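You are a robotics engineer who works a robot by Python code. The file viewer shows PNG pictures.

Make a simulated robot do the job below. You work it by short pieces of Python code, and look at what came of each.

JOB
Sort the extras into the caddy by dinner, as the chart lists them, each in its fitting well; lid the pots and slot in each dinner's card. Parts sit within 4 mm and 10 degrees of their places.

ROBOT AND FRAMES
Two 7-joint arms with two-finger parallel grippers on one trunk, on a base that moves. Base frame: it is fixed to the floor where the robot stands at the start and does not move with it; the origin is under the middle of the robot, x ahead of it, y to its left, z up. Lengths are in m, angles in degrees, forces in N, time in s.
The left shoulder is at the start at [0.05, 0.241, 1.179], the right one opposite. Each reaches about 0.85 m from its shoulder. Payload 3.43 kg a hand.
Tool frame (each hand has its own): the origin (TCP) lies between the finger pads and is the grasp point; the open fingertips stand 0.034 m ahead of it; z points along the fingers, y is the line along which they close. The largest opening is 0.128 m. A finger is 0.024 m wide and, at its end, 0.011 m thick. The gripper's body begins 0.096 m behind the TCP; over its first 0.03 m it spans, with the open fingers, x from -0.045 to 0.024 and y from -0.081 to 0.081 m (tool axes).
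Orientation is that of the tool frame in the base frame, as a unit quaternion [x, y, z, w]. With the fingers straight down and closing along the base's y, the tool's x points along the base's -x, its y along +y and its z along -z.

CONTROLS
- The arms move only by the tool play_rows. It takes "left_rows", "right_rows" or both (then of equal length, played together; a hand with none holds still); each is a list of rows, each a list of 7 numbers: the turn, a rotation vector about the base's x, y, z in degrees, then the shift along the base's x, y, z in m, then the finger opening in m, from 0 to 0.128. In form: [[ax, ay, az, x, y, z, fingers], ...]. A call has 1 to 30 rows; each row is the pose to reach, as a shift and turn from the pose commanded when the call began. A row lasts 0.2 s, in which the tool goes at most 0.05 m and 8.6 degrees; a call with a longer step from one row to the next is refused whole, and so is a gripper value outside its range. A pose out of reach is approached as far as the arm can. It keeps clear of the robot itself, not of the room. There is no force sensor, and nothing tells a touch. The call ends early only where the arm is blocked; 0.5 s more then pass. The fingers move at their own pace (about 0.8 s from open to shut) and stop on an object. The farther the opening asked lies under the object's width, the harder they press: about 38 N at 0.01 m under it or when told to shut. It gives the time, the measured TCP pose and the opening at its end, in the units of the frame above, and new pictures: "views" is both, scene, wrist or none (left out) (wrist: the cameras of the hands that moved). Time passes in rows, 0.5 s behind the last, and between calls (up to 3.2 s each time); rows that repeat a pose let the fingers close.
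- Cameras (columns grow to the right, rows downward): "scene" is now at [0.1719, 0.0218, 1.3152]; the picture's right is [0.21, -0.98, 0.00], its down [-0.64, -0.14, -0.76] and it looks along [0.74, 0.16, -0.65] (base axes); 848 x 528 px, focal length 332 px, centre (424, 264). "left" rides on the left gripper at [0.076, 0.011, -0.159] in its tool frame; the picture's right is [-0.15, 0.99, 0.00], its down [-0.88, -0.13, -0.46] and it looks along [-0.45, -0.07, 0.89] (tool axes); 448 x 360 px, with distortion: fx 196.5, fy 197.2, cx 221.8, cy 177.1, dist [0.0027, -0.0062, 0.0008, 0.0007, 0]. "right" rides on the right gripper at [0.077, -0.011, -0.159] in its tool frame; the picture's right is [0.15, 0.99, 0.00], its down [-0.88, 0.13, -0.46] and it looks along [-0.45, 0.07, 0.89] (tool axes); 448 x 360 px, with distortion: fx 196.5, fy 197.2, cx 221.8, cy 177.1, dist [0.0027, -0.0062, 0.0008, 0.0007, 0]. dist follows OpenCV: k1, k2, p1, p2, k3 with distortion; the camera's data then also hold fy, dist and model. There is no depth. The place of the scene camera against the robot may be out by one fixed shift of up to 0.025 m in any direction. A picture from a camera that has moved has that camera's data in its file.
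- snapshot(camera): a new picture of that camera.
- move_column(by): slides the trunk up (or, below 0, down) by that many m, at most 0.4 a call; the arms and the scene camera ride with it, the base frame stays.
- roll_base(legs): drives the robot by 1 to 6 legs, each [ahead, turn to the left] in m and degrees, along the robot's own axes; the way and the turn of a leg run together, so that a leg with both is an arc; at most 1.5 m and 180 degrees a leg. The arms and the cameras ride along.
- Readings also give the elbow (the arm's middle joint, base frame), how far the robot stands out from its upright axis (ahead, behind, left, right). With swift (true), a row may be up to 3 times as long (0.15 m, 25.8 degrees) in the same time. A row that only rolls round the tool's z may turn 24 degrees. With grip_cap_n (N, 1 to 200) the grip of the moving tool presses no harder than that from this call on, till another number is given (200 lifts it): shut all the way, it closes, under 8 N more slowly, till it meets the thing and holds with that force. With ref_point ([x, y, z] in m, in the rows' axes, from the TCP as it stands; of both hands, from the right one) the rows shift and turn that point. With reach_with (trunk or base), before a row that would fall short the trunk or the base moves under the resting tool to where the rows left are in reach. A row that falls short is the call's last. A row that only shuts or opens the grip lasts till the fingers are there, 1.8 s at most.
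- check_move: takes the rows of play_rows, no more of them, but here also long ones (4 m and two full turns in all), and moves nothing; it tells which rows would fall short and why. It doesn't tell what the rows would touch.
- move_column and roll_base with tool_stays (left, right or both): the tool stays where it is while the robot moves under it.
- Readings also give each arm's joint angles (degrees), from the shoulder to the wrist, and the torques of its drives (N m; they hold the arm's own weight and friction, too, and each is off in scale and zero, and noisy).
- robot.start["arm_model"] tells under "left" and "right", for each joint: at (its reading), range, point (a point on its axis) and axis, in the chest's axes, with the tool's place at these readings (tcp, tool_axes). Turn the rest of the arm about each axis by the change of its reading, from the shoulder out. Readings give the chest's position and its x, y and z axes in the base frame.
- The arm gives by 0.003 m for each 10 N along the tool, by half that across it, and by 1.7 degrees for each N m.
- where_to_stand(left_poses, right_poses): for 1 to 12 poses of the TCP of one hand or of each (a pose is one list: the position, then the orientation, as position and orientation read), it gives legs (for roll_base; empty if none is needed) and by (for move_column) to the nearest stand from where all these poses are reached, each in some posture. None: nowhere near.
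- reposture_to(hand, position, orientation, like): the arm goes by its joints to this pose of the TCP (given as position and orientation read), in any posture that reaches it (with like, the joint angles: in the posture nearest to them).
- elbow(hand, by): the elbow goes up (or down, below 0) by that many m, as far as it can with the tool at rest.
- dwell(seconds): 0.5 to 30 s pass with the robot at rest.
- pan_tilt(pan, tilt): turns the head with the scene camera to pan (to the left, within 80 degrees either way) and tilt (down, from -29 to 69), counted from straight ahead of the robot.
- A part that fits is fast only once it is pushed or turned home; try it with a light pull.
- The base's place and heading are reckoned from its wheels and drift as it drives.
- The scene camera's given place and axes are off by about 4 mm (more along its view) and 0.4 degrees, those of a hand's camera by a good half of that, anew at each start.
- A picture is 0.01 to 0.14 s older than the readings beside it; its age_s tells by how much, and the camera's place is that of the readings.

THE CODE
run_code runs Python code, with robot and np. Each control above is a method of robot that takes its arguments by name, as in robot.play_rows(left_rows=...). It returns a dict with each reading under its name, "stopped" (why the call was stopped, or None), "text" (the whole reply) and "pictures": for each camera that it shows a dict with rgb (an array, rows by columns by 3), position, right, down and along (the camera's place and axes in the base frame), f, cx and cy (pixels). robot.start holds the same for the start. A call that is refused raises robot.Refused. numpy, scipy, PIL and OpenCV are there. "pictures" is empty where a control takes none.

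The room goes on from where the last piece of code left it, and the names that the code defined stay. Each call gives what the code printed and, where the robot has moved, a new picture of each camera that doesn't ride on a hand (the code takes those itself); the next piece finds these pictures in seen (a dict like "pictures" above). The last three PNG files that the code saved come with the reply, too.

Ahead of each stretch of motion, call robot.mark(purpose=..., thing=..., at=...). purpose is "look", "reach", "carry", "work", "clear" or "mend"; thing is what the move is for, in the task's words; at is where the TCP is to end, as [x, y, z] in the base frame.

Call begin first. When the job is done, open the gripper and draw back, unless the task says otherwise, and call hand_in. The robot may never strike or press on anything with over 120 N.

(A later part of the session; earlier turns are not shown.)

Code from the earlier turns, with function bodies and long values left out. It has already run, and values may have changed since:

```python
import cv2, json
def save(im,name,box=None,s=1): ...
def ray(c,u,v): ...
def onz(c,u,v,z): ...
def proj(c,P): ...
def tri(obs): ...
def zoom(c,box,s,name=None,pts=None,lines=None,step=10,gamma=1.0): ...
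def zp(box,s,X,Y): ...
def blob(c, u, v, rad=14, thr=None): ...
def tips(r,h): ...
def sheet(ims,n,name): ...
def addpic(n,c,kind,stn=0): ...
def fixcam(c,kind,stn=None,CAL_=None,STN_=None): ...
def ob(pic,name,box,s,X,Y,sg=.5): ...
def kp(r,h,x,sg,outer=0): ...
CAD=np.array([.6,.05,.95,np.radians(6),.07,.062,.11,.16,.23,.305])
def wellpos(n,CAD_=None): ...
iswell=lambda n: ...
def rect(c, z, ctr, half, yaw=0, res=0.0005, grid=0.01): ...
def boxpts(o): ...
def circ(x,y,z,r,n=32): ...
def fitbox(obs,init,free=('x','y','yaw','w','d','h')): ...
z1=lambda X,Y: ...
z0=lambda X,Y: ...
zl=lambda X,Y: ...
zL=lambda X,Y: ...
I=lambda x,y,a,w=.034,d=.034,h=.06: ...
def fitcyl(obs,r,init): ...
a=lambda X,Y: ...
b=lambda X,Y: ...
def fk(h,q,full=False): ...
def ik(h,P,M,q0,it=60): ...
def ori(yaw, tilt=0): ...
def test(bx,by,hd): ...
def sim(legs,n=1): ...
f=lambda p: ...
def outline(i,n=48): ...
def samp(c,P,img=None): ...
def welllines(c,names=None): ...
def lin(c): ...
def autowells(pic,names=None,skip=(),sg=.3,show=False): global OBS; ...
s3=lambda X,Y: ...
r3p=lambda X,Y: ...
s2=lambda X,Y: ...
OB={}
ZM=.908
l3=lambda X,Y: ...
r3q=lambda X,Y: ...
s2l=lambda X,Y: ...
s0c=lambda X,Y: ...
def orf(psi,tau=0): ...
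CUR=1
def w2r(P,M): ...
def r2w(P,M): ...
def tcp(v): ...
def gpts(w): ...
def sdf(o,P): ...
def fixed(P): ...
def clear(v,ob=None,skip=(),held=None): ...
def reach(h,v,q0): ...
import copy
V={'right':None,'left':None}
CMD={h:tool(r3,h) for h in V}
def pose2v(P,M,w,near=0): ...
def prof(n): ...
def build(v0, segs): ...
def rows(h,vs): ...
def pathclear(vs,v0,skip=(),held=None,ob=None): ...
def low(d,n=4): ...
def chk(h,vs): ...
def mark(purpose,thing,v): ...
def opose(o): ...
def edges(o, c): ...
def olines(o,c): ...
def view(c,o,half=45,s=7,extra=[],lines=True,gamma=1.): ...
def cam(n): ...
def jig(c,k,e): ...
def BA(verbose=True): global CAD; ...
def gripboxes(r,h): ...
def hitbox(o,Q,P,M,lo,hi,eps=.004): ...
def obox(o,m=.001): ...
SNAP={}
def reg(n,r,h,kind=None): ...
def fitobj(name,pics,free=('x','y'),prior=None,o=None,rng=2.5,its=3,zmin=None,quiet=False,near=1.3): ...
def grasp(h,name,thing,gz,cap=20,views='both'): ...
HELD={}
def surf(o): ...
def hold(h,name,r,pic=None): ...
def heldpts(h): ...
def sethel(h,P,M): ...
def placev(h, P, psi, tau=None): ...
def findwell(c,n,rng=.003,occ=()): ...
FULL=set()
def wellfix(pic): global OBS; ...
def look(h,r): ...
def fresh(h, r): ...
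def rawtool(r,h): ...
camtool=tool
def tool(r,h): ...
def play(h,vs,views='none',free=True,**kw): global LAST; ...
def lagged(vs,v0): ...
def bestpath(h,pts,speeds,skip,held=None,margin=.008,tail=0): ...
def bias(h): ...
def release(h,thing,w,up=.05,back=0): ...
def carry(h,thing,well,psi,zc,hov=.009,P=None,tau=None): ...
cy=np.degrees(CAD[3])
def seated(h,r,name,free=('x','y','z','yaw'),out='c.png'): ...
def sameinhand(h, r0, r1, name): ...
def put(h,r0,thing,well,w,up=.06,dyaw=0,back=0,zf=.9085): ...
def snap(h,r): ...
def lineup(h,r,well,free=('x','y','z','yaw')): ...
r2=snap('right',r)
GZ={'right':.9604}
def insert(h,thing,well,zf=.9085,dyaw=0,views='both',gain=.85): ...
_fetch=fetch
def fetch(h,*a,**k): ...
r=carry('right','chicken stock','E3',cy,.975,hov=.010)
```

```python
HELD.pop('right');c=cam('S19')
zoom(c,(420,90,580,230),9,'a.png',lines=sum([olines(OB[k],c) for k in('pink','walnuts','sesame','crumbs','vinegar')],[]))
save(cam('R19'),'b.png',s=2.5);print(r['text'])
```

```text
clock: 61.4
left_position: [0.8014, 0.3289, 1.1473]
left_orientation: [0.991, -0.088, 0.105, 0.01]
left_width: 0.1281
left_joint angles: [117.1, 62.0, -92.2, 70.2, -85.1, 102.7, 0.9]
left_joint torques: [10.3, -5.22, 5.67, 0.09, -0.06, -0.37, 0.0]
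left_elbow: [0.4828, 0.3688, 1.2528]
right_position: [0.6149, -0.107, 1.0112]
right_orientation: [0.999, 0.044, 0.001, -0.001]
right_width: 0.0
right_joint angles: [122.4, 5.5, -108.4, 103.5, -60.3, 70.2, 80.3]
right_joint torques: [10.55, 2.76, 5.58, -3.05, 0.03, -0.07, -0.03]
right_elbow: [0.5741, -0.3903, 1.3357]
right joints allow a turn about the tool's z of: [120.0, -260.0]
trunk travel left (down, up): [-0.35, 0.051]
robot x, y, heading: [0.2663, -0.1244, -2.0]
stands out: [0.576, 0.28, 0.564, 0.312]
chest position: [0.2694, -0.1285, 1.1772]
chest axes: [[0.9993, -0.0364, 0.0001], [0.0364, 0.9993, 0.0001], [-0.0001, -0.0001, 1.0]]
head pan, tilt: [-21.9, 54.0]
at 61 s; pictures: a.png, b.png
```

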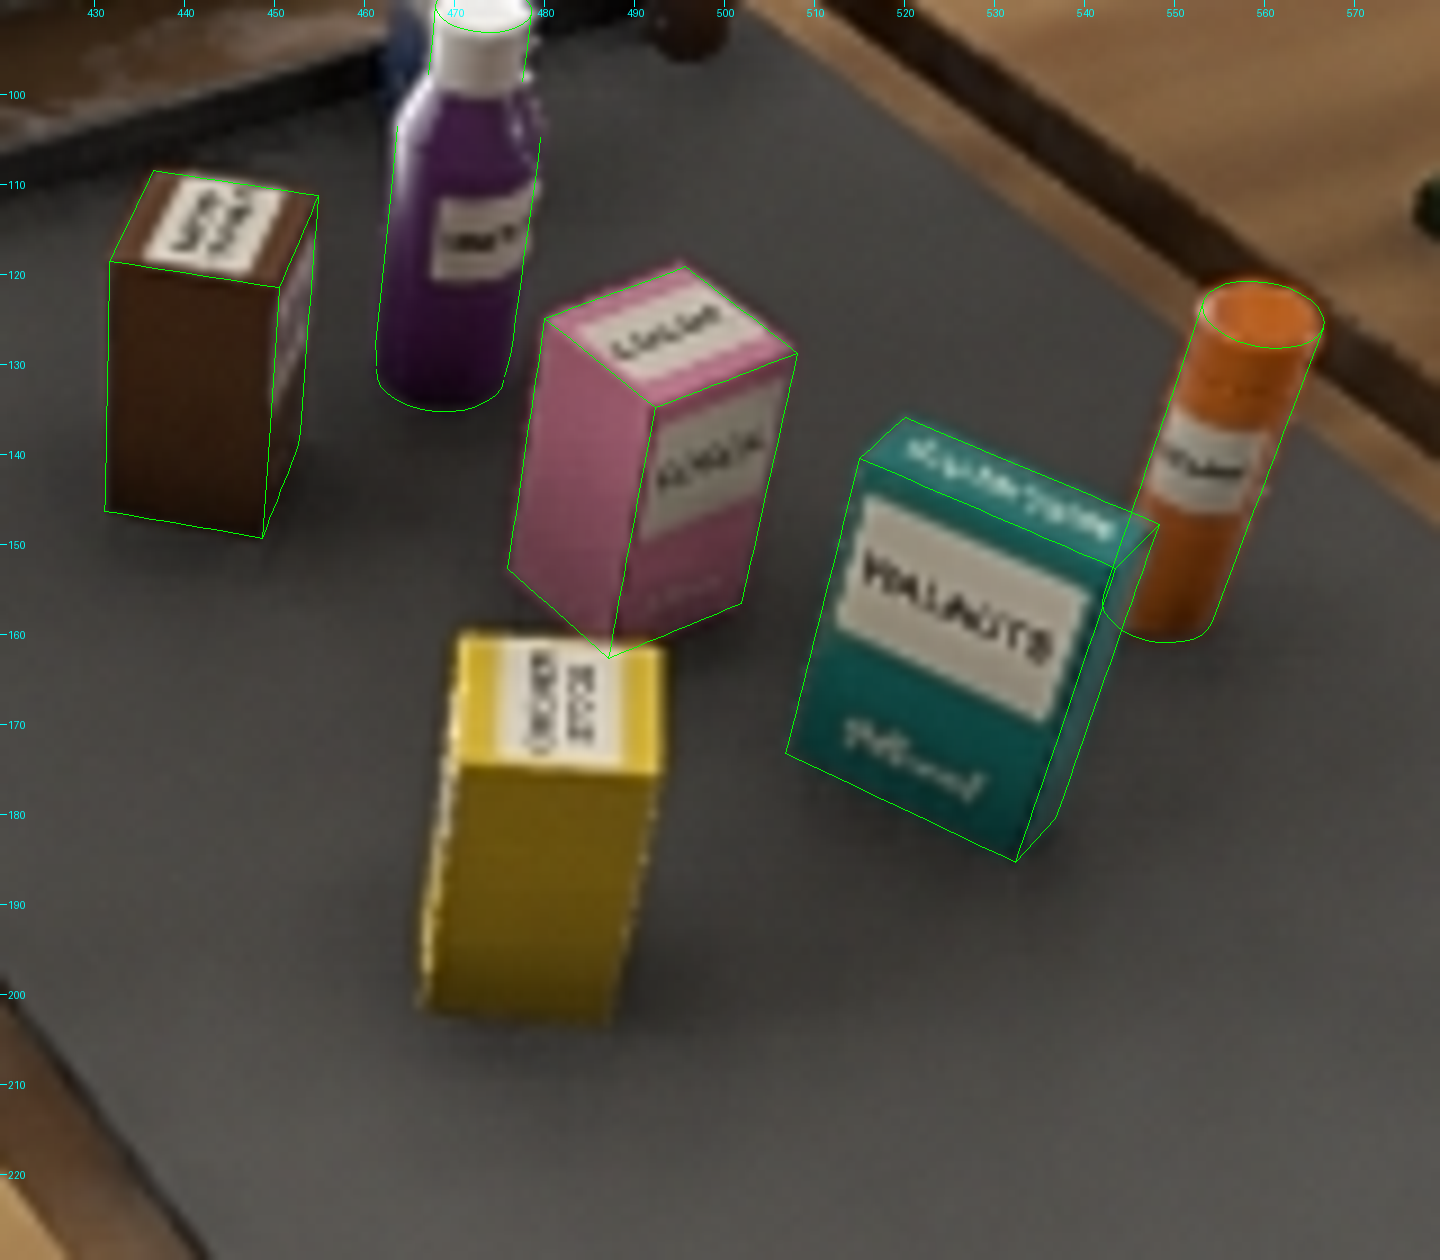

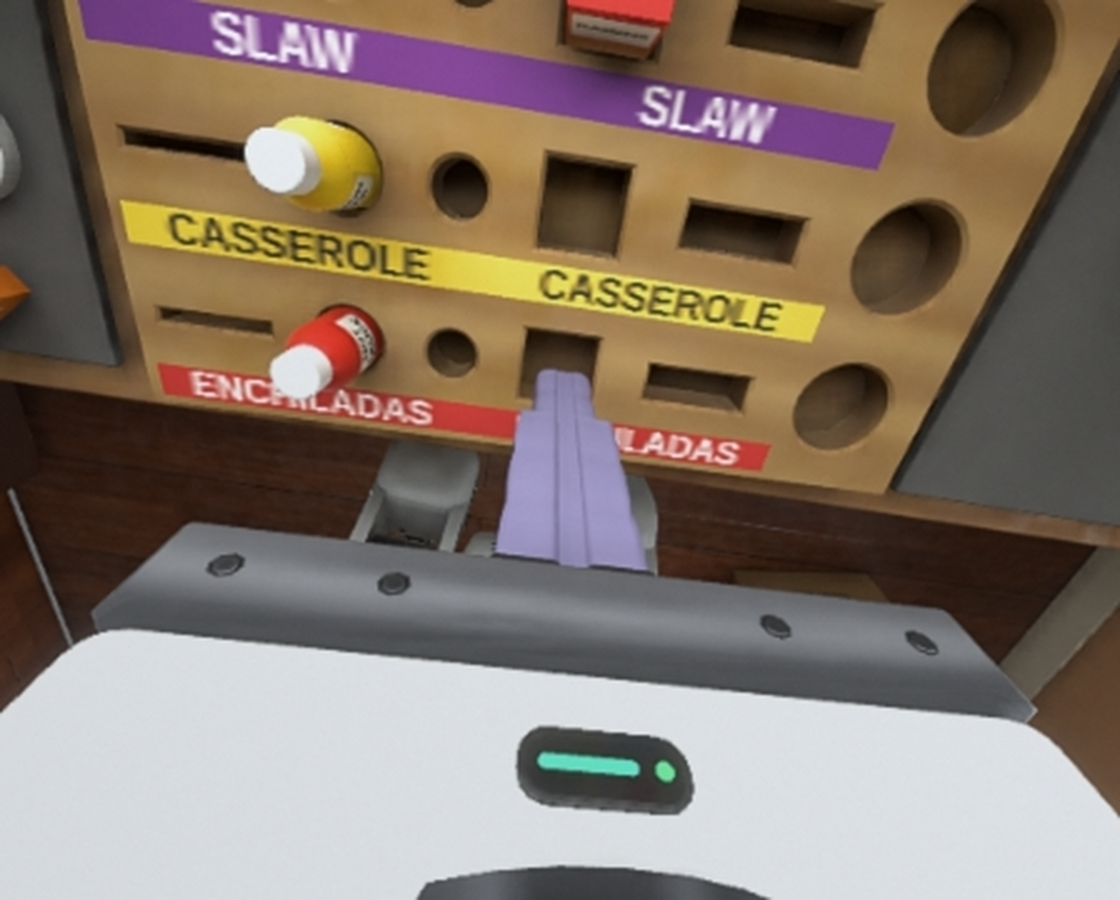

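```python
q9=lambda X,Y:zp((420,90),9,X,Y)
o=dict(OB['stock']);o.update(x=.75,y=-.42,z=ZM,yaw=np.radians(-28));o.pop('rx');o.pop('ry');kind=o.pop('kind')
o,e=fitbox([(c,i,q9(*uv)) for i,uv in[(0,(424,1016)),(1,(610,1024)),(4,(462,762)),(5,(664,776)),(6,(666,645)),(7,(459,630))]],o,('x','y','yaw'));o['kind']='box';OB['stock']=o
SNAP['S19']=copy.deepcopy(OB);OB['stock']=fitobj('stock',['S19'],('x','y','yaw'));print(OB['stock'],e)
WID={}
def clear(v,ob=None,skip=(),held=None):
    P,M=tcp(v);w=v[5]
    if held is not None:w=max(w,WID.get('w',0))
    Q=gpts(w)@M.T+P
    if held is not None:Q=np.vstack([Q,held@M.T+P])
    out=fixed(Q)
    for k,o in (ob or OB).items():
        if k not in skip:out[k]=sdf(o,Q).min()
    return out
def bestpath(h,pts,speeds,skip,held=None,margin=.008,tail=0):
    n1=len(build(V[h],[(pts[0],speeds[0],0)]))
    m1=(max(0,n1-2) if held is not None else n1)+1 if len(pts)==3 else 1
    for o1,o2 in sorted([(a,b) for a in range(0,m1) for b in range(0,6)],key=lambda t:(-t[0]-t[1],abs(t[0]-t[1]))):
        vs=build(V[h],list(zip(pts,speeds,[0,o1,o2] if len(pts)==3 else [0,o2])))
        if len(vs)+tail>30:continue
        rr=np.array([[0]*7]+rows(h,vs))
        if np.linalg.norm(np.diff(rr[:,3:6],axis=0),axis=1).max()>.047:continue
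        ends=[clear(x,None,skip,held) for x in(V[h],vs[-1])];ok=True
        for path in(vs,lagged(vs,V[h])):
            cl=pathclear(path,V[h],skip,held)
            ok=all(cl[k]>=min(margin,ends[0][k]-.0015,ends[1][k]-.0015) for k in cl)
            if not ok:break
        if ok:return vs,cl
    raise RuntimeError('no path '+str(low(cl)))
PURP=[None]
def mark(purpose,thing,v): robot.mark(purpose=PURP[0] or purpose,thing=thing,at=[round(float(x),4) for x in w2r(*tcp(v))[0]])
def fetch(h,*a,cap=35,**k):
    r=_fetch(h,*a,cap=cap,**k)
    if r is not None:GZ[h]=V[h][2];WID['w']=r[h+'_width']+.001
    return r
PURP[0]='mend'
r=fetch('right','stock','chicken stock',.9545,np.degrees(OB['stock']['yaw'])+90,0,.056,zt=1.03);PURP[0]=None
```

```text
stock n 102 med px 0.2 {'x': 0.1, 'y': 0.3, 'yaw': 0.4}
{'x': np.float64(0.7565712429695656), 'y': np.float64(-0.40900509195398244), 'yaw': np.float64(-0.512204258673001), 'w': 0.034, 'd': 0.034, 'h': 0.056, 'z': 0.908, 'kind': 'box'} 0.32995318099219023
clear [('stock', 9.2), ('mat', 32.4), ('walnuts', 44.8), ('pink', 47.6)] 13
right 15 rows; err [ 0.8 -0.1 -2.4] deg [0.  0.2 0.1] w 0.0328 q [ 109.   46. -112.   93.  -77.   82.  -20.] zc 1.1793 
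R20 no wells
S20 14 wells, mean offset [-0.1  0.6]
stock n 59 med px 0.38 {'x': -0.1, 'y': 0.2}
pushed [ 0.4 -0.2] foot in tool [0.0002 0.     0.0642]
at 65 s; pictures: scene, b.png
```

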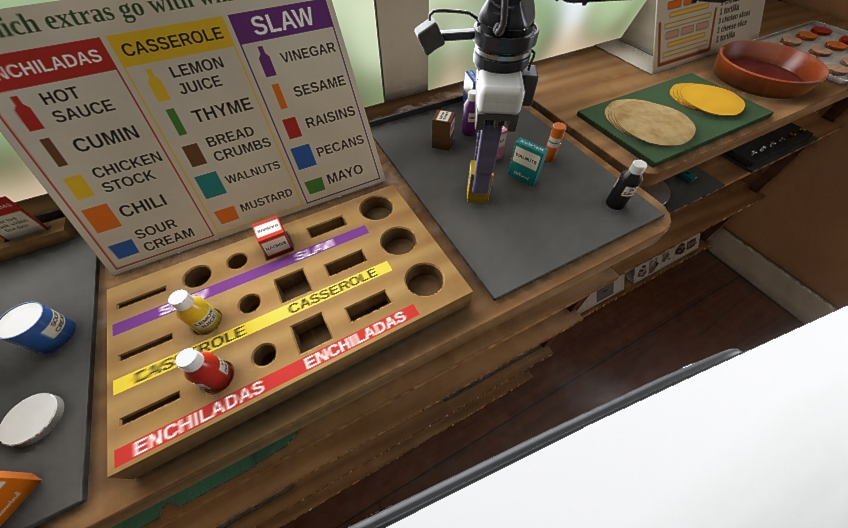

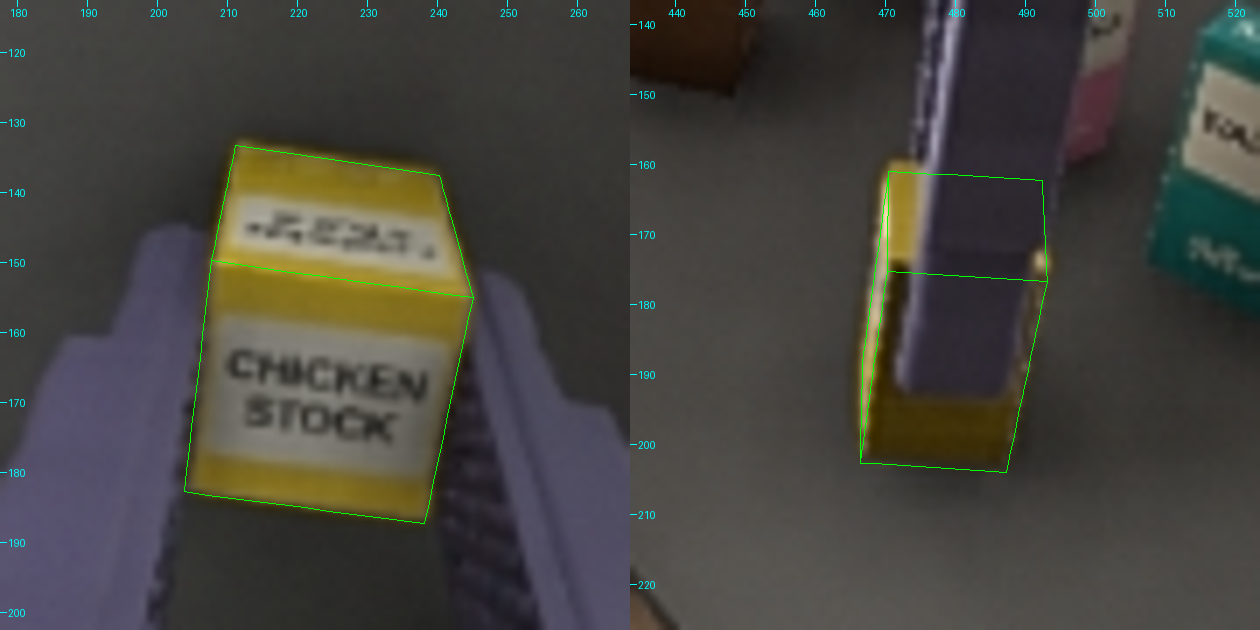

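```python
r0=r;a=V['right'].copy();a[2]+=.04;mark('mend','chicken stock',a)
r=play('right',build(V['right'],[(a,.015,0)]),'both');sethel('right',*r2w(*tool(r,'right')))
ok=sameinhand('right',r0,r,'stock');print(r0['right_joint torques'],r['right_joint torques'])
if ok and r['right_width']>.03:
    r=carry('right','chicken stock','E3',cy,.962,hov=.010);assert r['right_width']>.03;lineup('right',r,'E3')
else:save(r['pictures']['right'],'a.png',s=3)
```

```text
right 4 rows; err [ 0.9 -0.9 -1.6] deg [-0.   0.1  0.1] w 0.0328 q [ 112.   46. -110.   91.  -75.   87.  -21.] zc 1.1793 
in-hand shift px 0 0 1.0
[12.79, -2.0, 6.96, -1.85, 0.09, -0.13, 0.05] [12.66, -2.74, 6.77, -2.23, 0.16, 0.07, 0.03]
clear [('caddy', 11.3), ('mat', 37.0), ('walnuts', 52.3), ('pink', 61.9)] 11
right 11 rows; err [ 1.1 -0.6 -1.4] deg [-0.2 -0.1  0.2] w 0.0328 q [ 120.    6. -106.  104.  -63.   72.   82.] zc 1.179 
R21 8 wells, mean offset [0.2 1.4]
S21 7 wells, mean offset [-0.1  0.5]
stock n 68 med px 0.25 {'x': -0.5, 'y': -1.2}
stock n 64 med px 0.44 {'x': 1.6, 'y': -0.8}
stock n 129 med px 0.41 {'x': 0.1, 'y': -1.0, 'z': 1.2, 'yaw': 0.2}
foot - well mm [ 0.7 -1.5 11.2] yaw 0.3 tilt [-0.3 -0.2]
at 69 s; pictures: scene, a.png
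```

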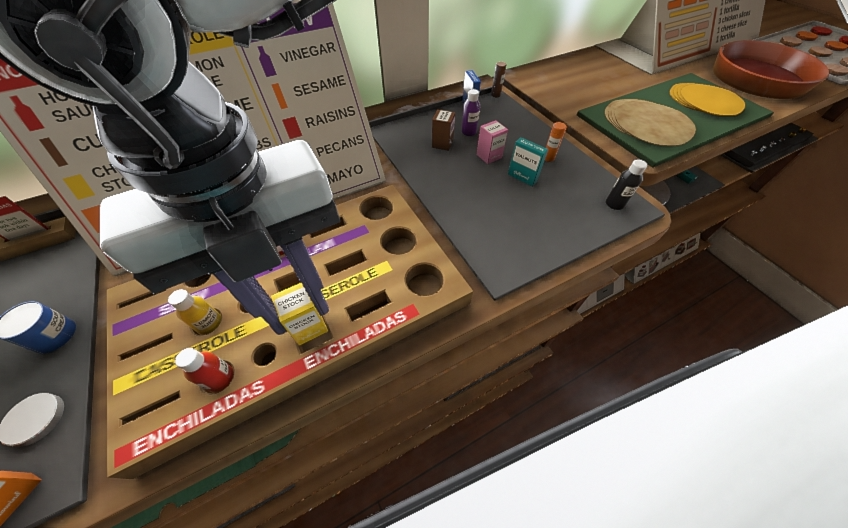

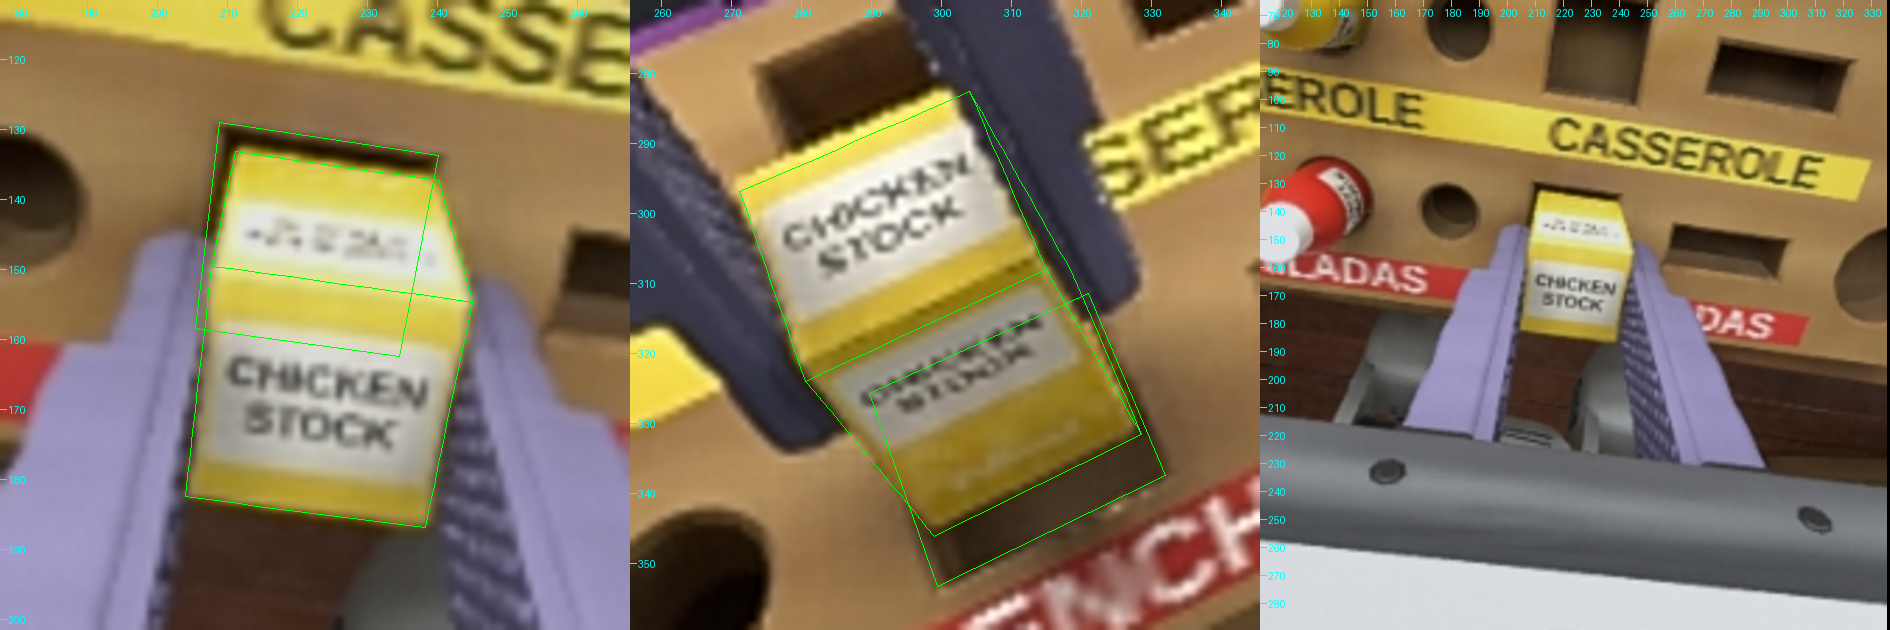

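```python
def put(h,r0,thing,well,w,up=.06,dyaw=0,back=0,zf=.9093):
    n=HELD[h][0];r=insert(h,thing,well,dyaw=dyaw,zf=zf)
    if not sameinhand(h,r0,r,n):
        seated(h,r,n);raise RuntimeError('part moved in the grip')
    r=release(h,thing,w,up,back);seated(h,r,n);return r
def bring(h,r0,thing,well,psi,zc,hov=.010,tau=None):
    n=HELD[h][0];r=carry(h,thing,well,psi,zc,hov,tau=tau)
    if abs(r[h+'_width']-r0[h+'_width'])>.003:raise RuntimeError('grip changed')
    sameinhand(h,r0,r,n);lineup(h,r,well);return r
put('right',r,'chicken stock','E3',.048,.06)
r=fetch('right','walnuts','walnuts',.957,np.degrees(OB['walnuts']['yaw'])+90,0,.040)
r=bring('right',r,'walnuts','C4',cy+90,.968)
```

```text
right 7 rows; err [ 0.3  0.3 -1.2] deg [-0.3  0.2  0. ] w 0.0328 q [ 117.    4. -110.  104.  -66.   69.   83.] zc 1.1791 
in-hand shift px 0 0 1.0
clear [('stock', 6.2), ('caddy', 10.2), ('mat', 35.8), ('hot', 46.5)]
right 5 rows; err [-1.   1.3 -0.7] deg [-0.   0.1  0.1] w 0.0478 q [ 122.    6. -104.  102.  -60.   74.   80.] zc 1.1783 
R22 9 wells, mean offset [0.7 0.3]
S22 7 wells, mean offset [-0.   0.6]
stock n 117 med px 0.43 {'x': -0.6, 'y': 0.2, 'z': -0.2, 'yaw': 0.0}
z 0.9091
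clear [('walnuts', 10.9), ('sesame', 34.2), ('mat', 34.9), ('stock', 39.0)] 17
right 19 rows; err [ 0.6 -0.4 -2.7] deg [-0.1 -0.  -0.2] w 0.0144 q [ 112.   54. -116.   85.  -77.   83.   -1.] zc 1.1776 
R23 no wells
S23 13 wells, mean offset [-0.   0.8]
walnuts n 58 med px 0.2 {'x': -0.2, 'y': 0.9}
pushed [ 0.2 -0.4] foot in tool [ 0.0002 -0.001   0.0666]
clear [('mat', 3.5), ('caddy', 11.4), ('pink', 35.6), ('sesame', 45.9)] 13
right 13 rows; err [-0.3 -0.2 -2.1] deg [ 0.3 -0.1 -0.1] w 0.0144 q [ 110.   17. -102.   96.  -71.   82.  -22.] zc 1.1797 
in-hand shift px 0 0 0.8
R24 6 wells, mean offset [0.5 0.9]
S24 10 wells, mean offset [-0.   0.6]
walnuts n 68 med px 0.37 {'x': -0.4, 'y': -0.7}
walnuts n 89 med px 0.21 {'x': 0.9, 'y': -0.2}
walnuts n 157 med px 0.24 {'x': -0.5, 'y': -0.1, 'z': 1.5, 'yaw': 0.4}
foot - well mm [-0.4  0.  11.3] yaw 0.3 tilt [0.4 0. ]
at 80 s; pictures: scene, c.png, b.png, a.png
```

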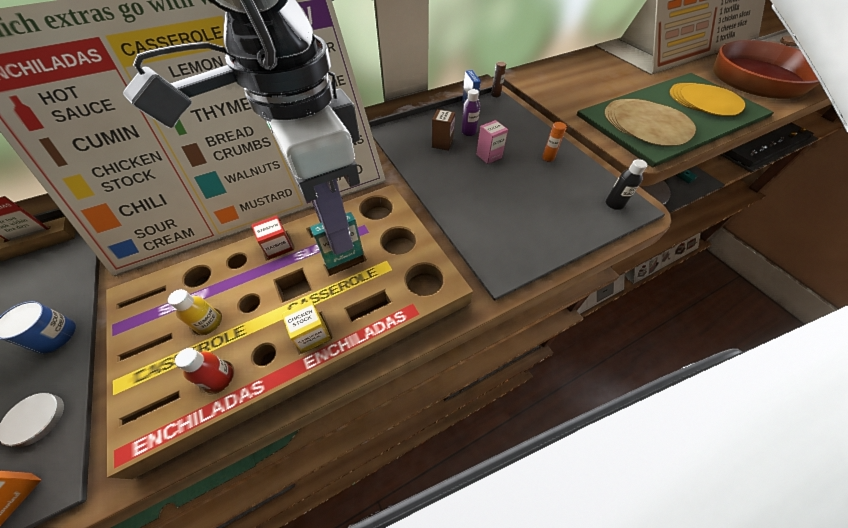

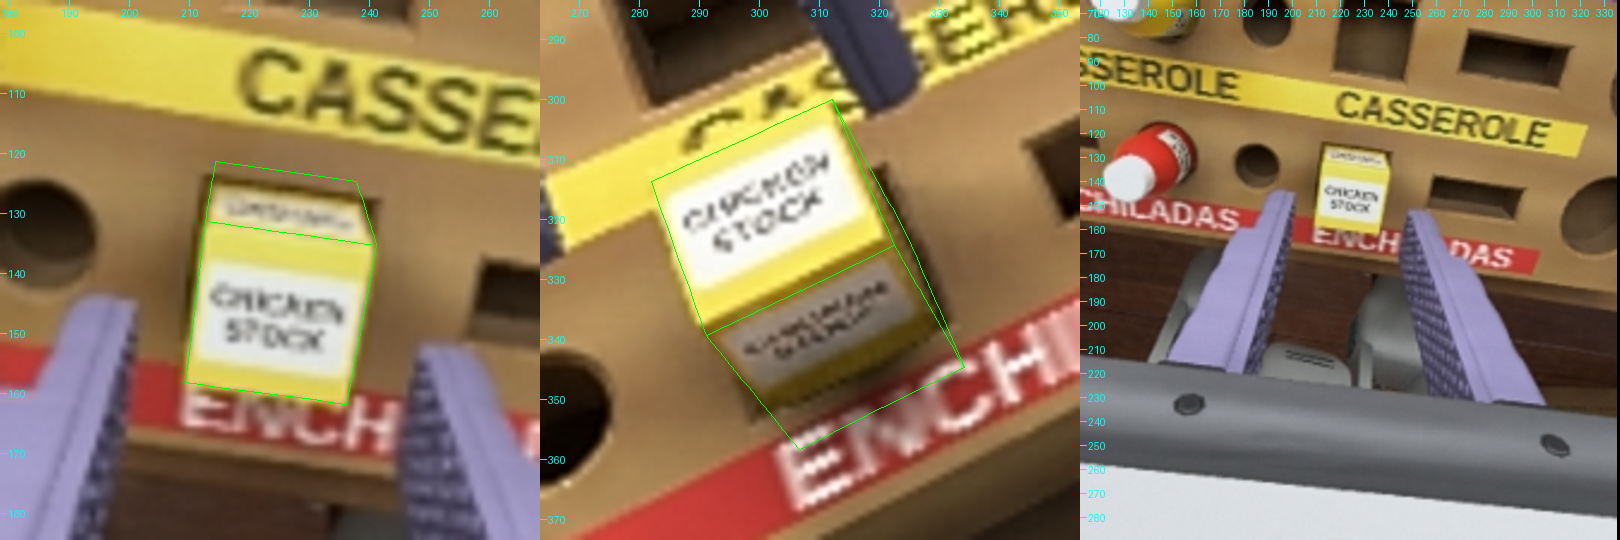

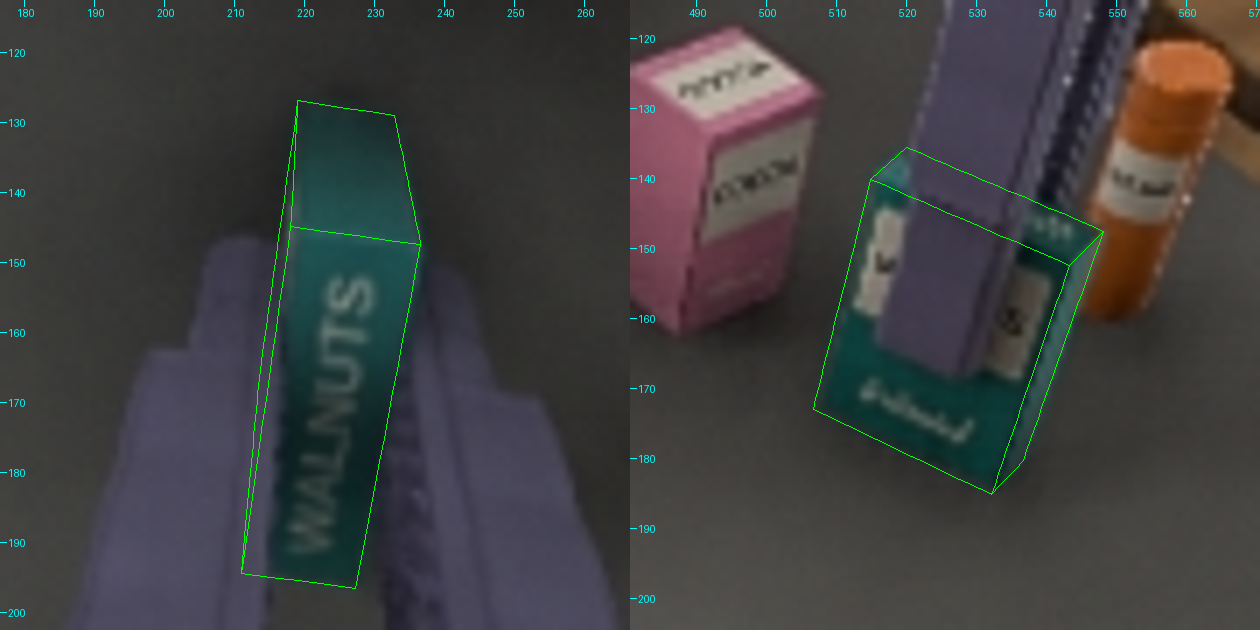

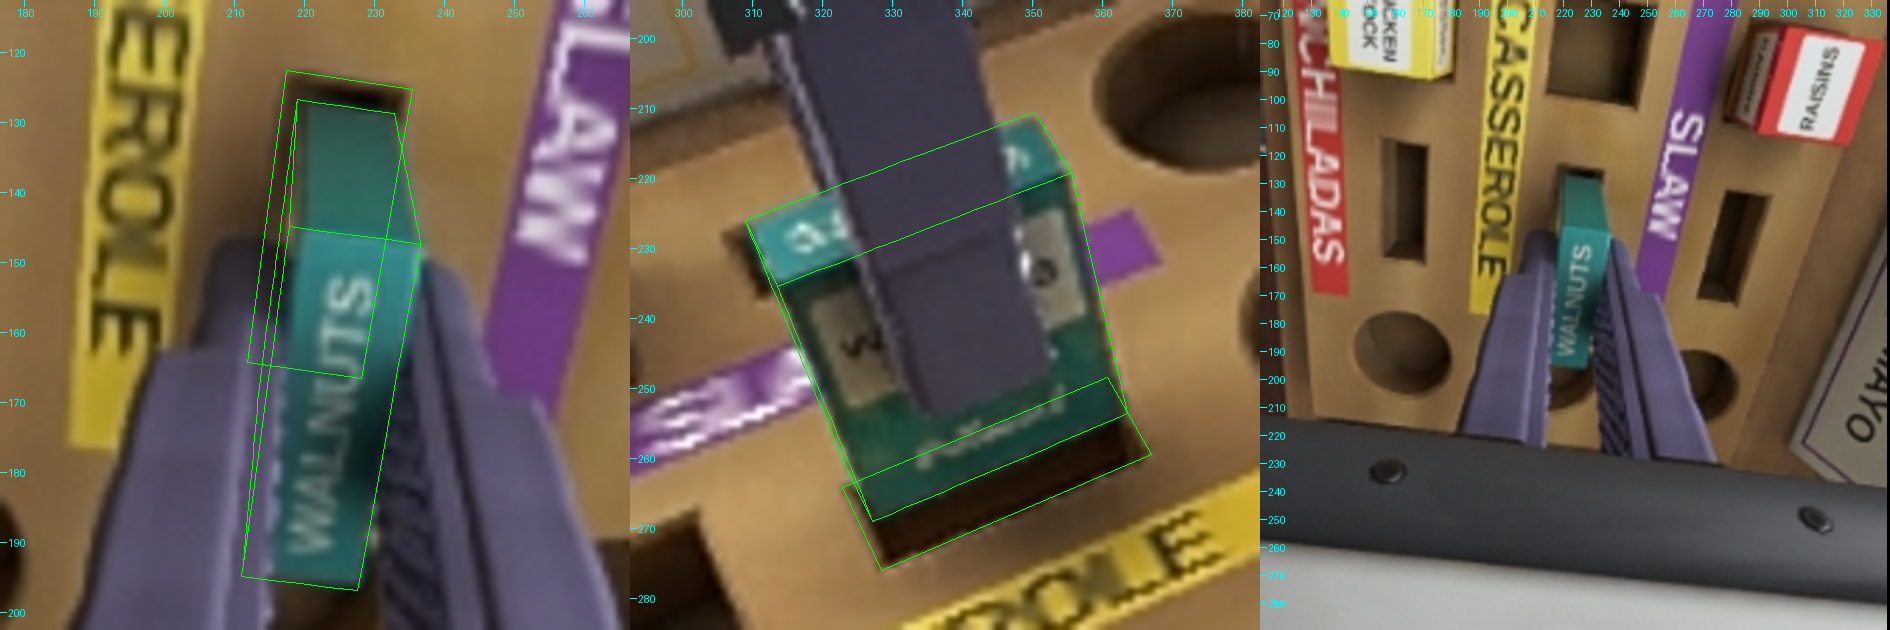

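```python
put('right',r,'walnuts','C4',.032,.06,dyaw=-.2)
r=fetch('right','sesame','sesame',.957,20,0,.046)
r=bring('right',r,'sesame','S2',85,.992)
```

```text
right 7 rows; err [-1.3  0.2 -0.3] deg [ 0.2 -0.2  0. ] w 0.0144 q [ 107.   17. -104.   97.  -75.   79.  -20.] zc 1.1798 
in-hand shift px 0 0 1.0
clear [('walnuts', 6.3), ('caddy', 12.7), ('mat', 38.4), ('raisins', 51.7)]
right 5 rows; err [ 0.2 -0.5 -1.1] deg [ 0.2 -0.2  0. ] w 0.0325 q [ 113.   17. -101.   95.  -68.   85.  -22.] zc 1.1792 
R25 5 wells, mean offset [0.5 0.8]
S25 11 wells, mean offset [-0.   0.8]
walnuts n 131 med px 0.35 {'x': 0.4, 'y': 0.3, 'z': 2.4, 'yaw': -0.1}
z 0.9117
clear [('sesame', 10.6), ('walnuts', 32.1), ('mat', 34.9), ('pink', 53.9)] 16
right 18 rows; err [ 1.6 -0.6 -3. ] deg [ 0.1 -0.1  0. ] w 0.0205 q [ 109.   53. -116.   68.  -76.   85.  -10.] zc 1.1758 
R26 no wells
S26 11 wells, mean offset [-0.   0.8]
sesame n 39 med px 0.19 {'x': -0.3, 'y': 0.3}
pushed [ 0.2 -0.4] foot in tool [-0.0008 -0.0004  0.0665]
clear [('mat', 3.5), ('caddy', 12.1), ('raisins', 18.4), ('pink', 39.0)] 19
right 19 rows; err [-0.3  0.9 -2.6] deg [-0.  -0.1 -0.2] w 0.0206 q [ 105.  -12. -101.   55.  -70.   87.  -22.] zc 1.1783 
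in-hand shift px 0 1 0.44
R27 6 wells, mean offset [ 0.2 -0.3]
S27 11 wells, mean offset [0.  0.6]
sesame n 40 med px 0.21 {'x': -0.0, 'y': 0.4}
sesame n 35 med px 0.16 {'x': 1.4, 'y': 0.5}
sesame n 74 med px 0.22 {'x': 0.5, 'y': 0.4, 'z': 0.5}
foot - well mm [ 0.7  0.6 10.1] yaw -30.6 tilt [-0.1 -0.2]
at 92 s; pictures: scene, c.png, b.png, a.png
```

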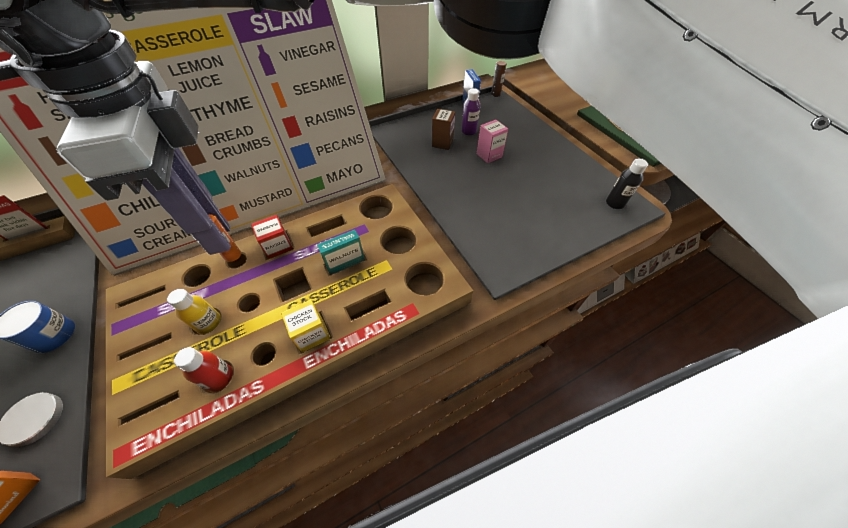

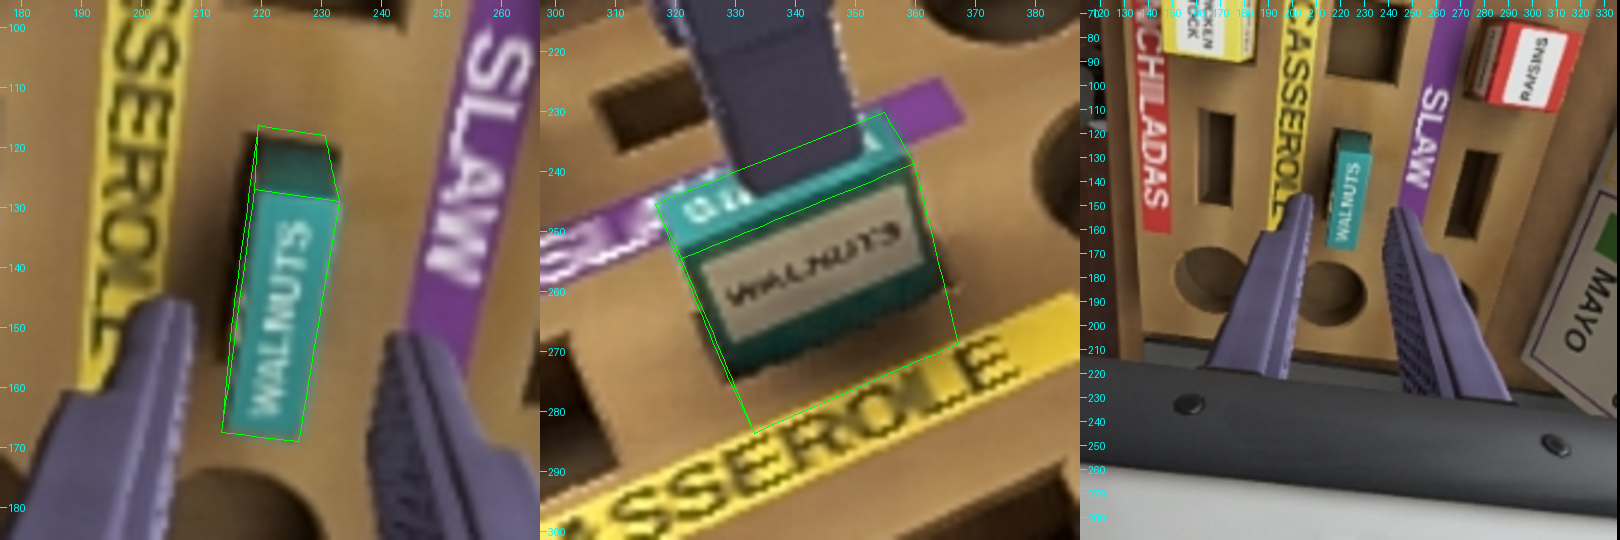

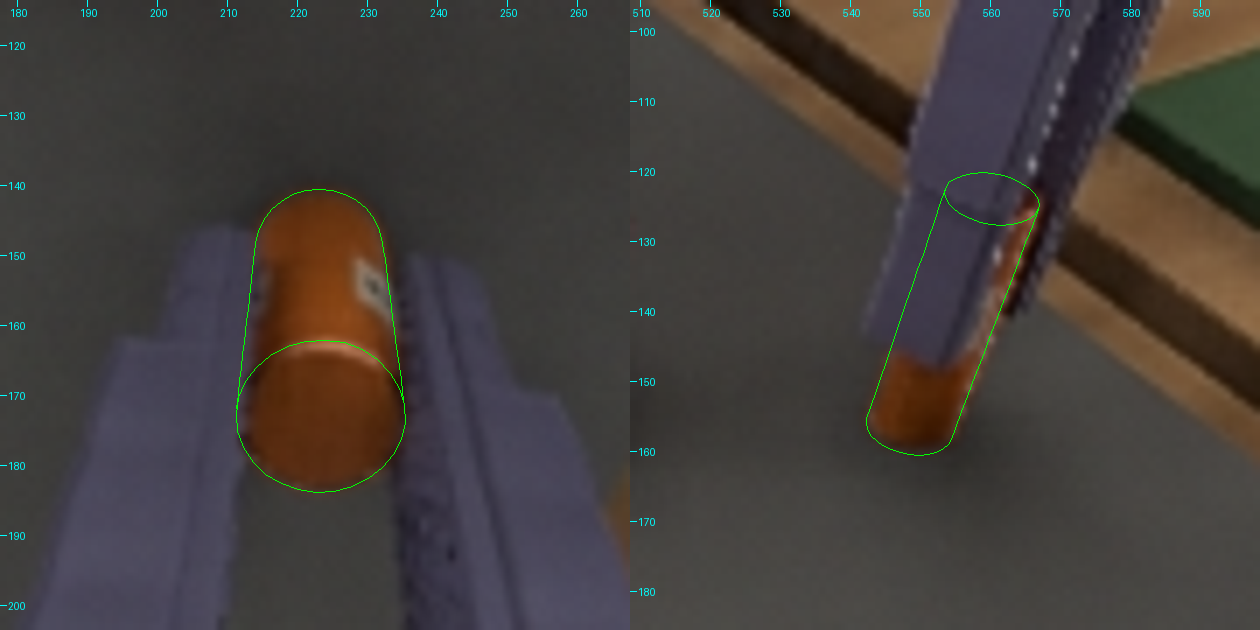

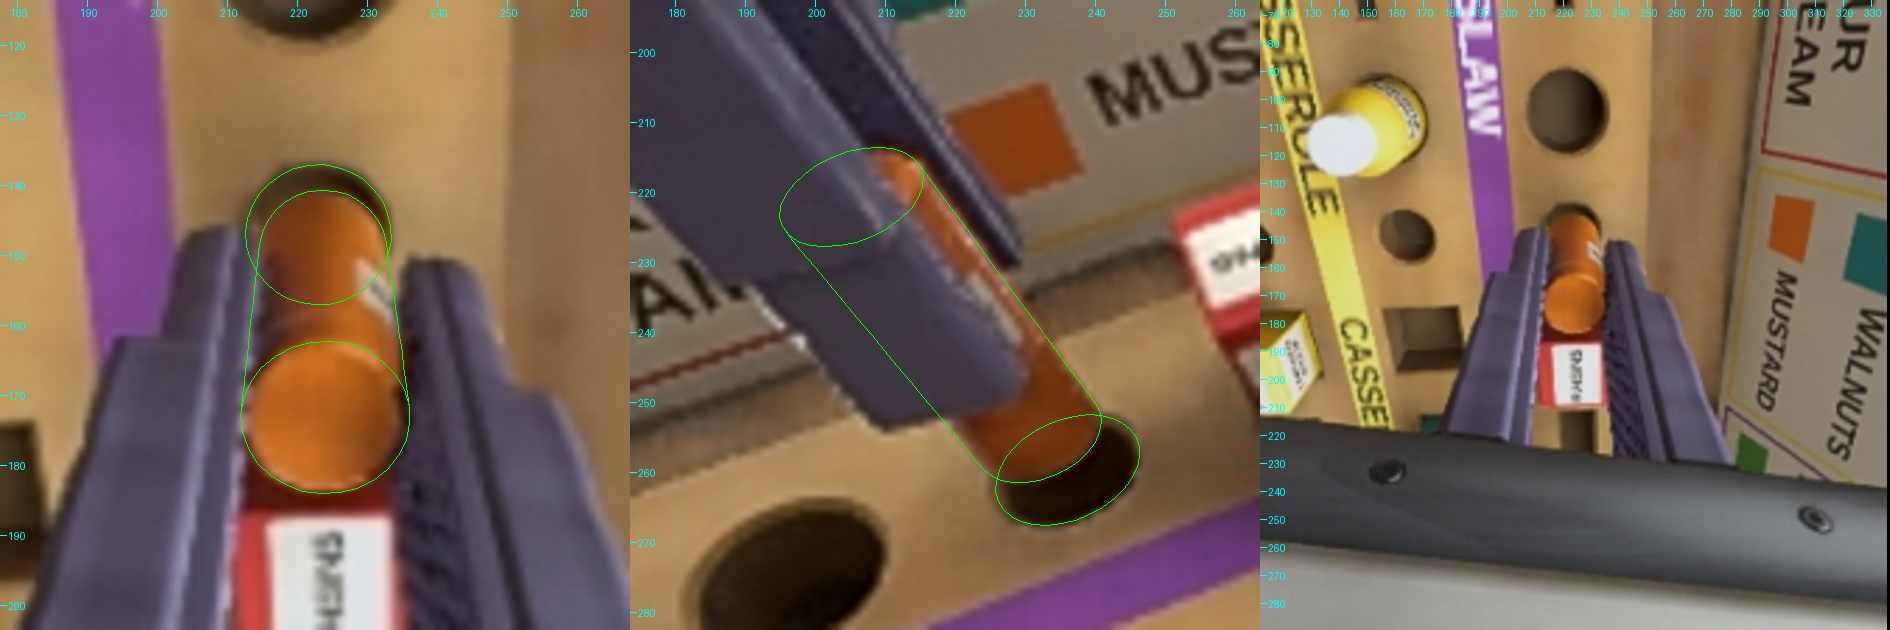

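```python
put('right',r,'sesame','S2',.036,.06)
r=fetch('right','crumbs','bread crumbs',.9565,np.degrees(OB['crumbs']['yaw']),12,.054)
r=bring('right',r,'bread crumbs','C3',cy+90,.992)
```

```text
right 7 rows; err [-0.2  0.3 -0.7] deg [ 0.  -0.1 -0.1] w 0.0206 q [ 103.  -12. -104.   56.  -70.   84.  -21.] zc 1.1793 
in-hand shift px 0 0 0.96
clear [('sesame', 6.8), ('caddy', 12.7), ('raisins', 20.8), ('lemon', 37.5)]
right 5 rows; err [-0.3 -1.8 -1.5] deg [ 0.  -0.2 -0.2] w 0.0359 q [ 108.  -12. -100.   54.  -68.   89.  -23.] zc 1.1793 
R28 6 wells, mean offset [0.4 1. ]
S28 11 wells, mean offset [0.1 0.7]
sesame n 85 med px 0.43 {'x': 0.2, 'y': -0.2, 'z': 1.9}
z 0.9112
clear [('crumbs', 9.2), ('vinegar', 20.7), ('pink', 30.2), ('sesame', 32.2)] 21
right 23 rows; err [ 0.6 -0.5 -0.5] deg [-0.1 -0.3  0.1] w 0.0329 q [ 106.   23. -122.   54.  -74.   74.   65.] zc 1.1775 
R29 no wells
S29 11 wells, mean offset [0.  0.6]
crumbs n 49 med px 0.17 {'x': -0.8, 'y': 0.7}
pushed [0. 0.] foot in tool [-0.0118  0.0001  0.0654]
clear [('mat', 2.7), ('caddy', 12.0), ('walnuts', 18.3), ('vinegar', 22.8)] 23
right 23 rows; err [ 0.1  0.9 -1.1] deg [0.4 0.  0.2] w 0.0329 q [107.  14. -98.  94. -70.  73. -20.] zc 1.1778 
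in-hand shift px 0 0 0.81
R30 3 wells, mean offset [-0.1  0. ]
S30 9 wells, mean offset [-0.1  0.5]
crumbs n 49 med px 0.21 {'x': 0.2, 'y': 0.0}
crumbs n 63 med px 0.24 {'x': 0.7, 'y': 0.6}
crumbs n 115 med px 0.38 {'x': 0.2, 'y': 0.2, 'z': 0.6, 'yaw': -1.0}
foot - well mm [ 0.3  0.8 10.7] yaw -0.8 tilt [ 0.2 -0.1]
at 107 s; pictures: scene, c.png, b.png, a.png
```

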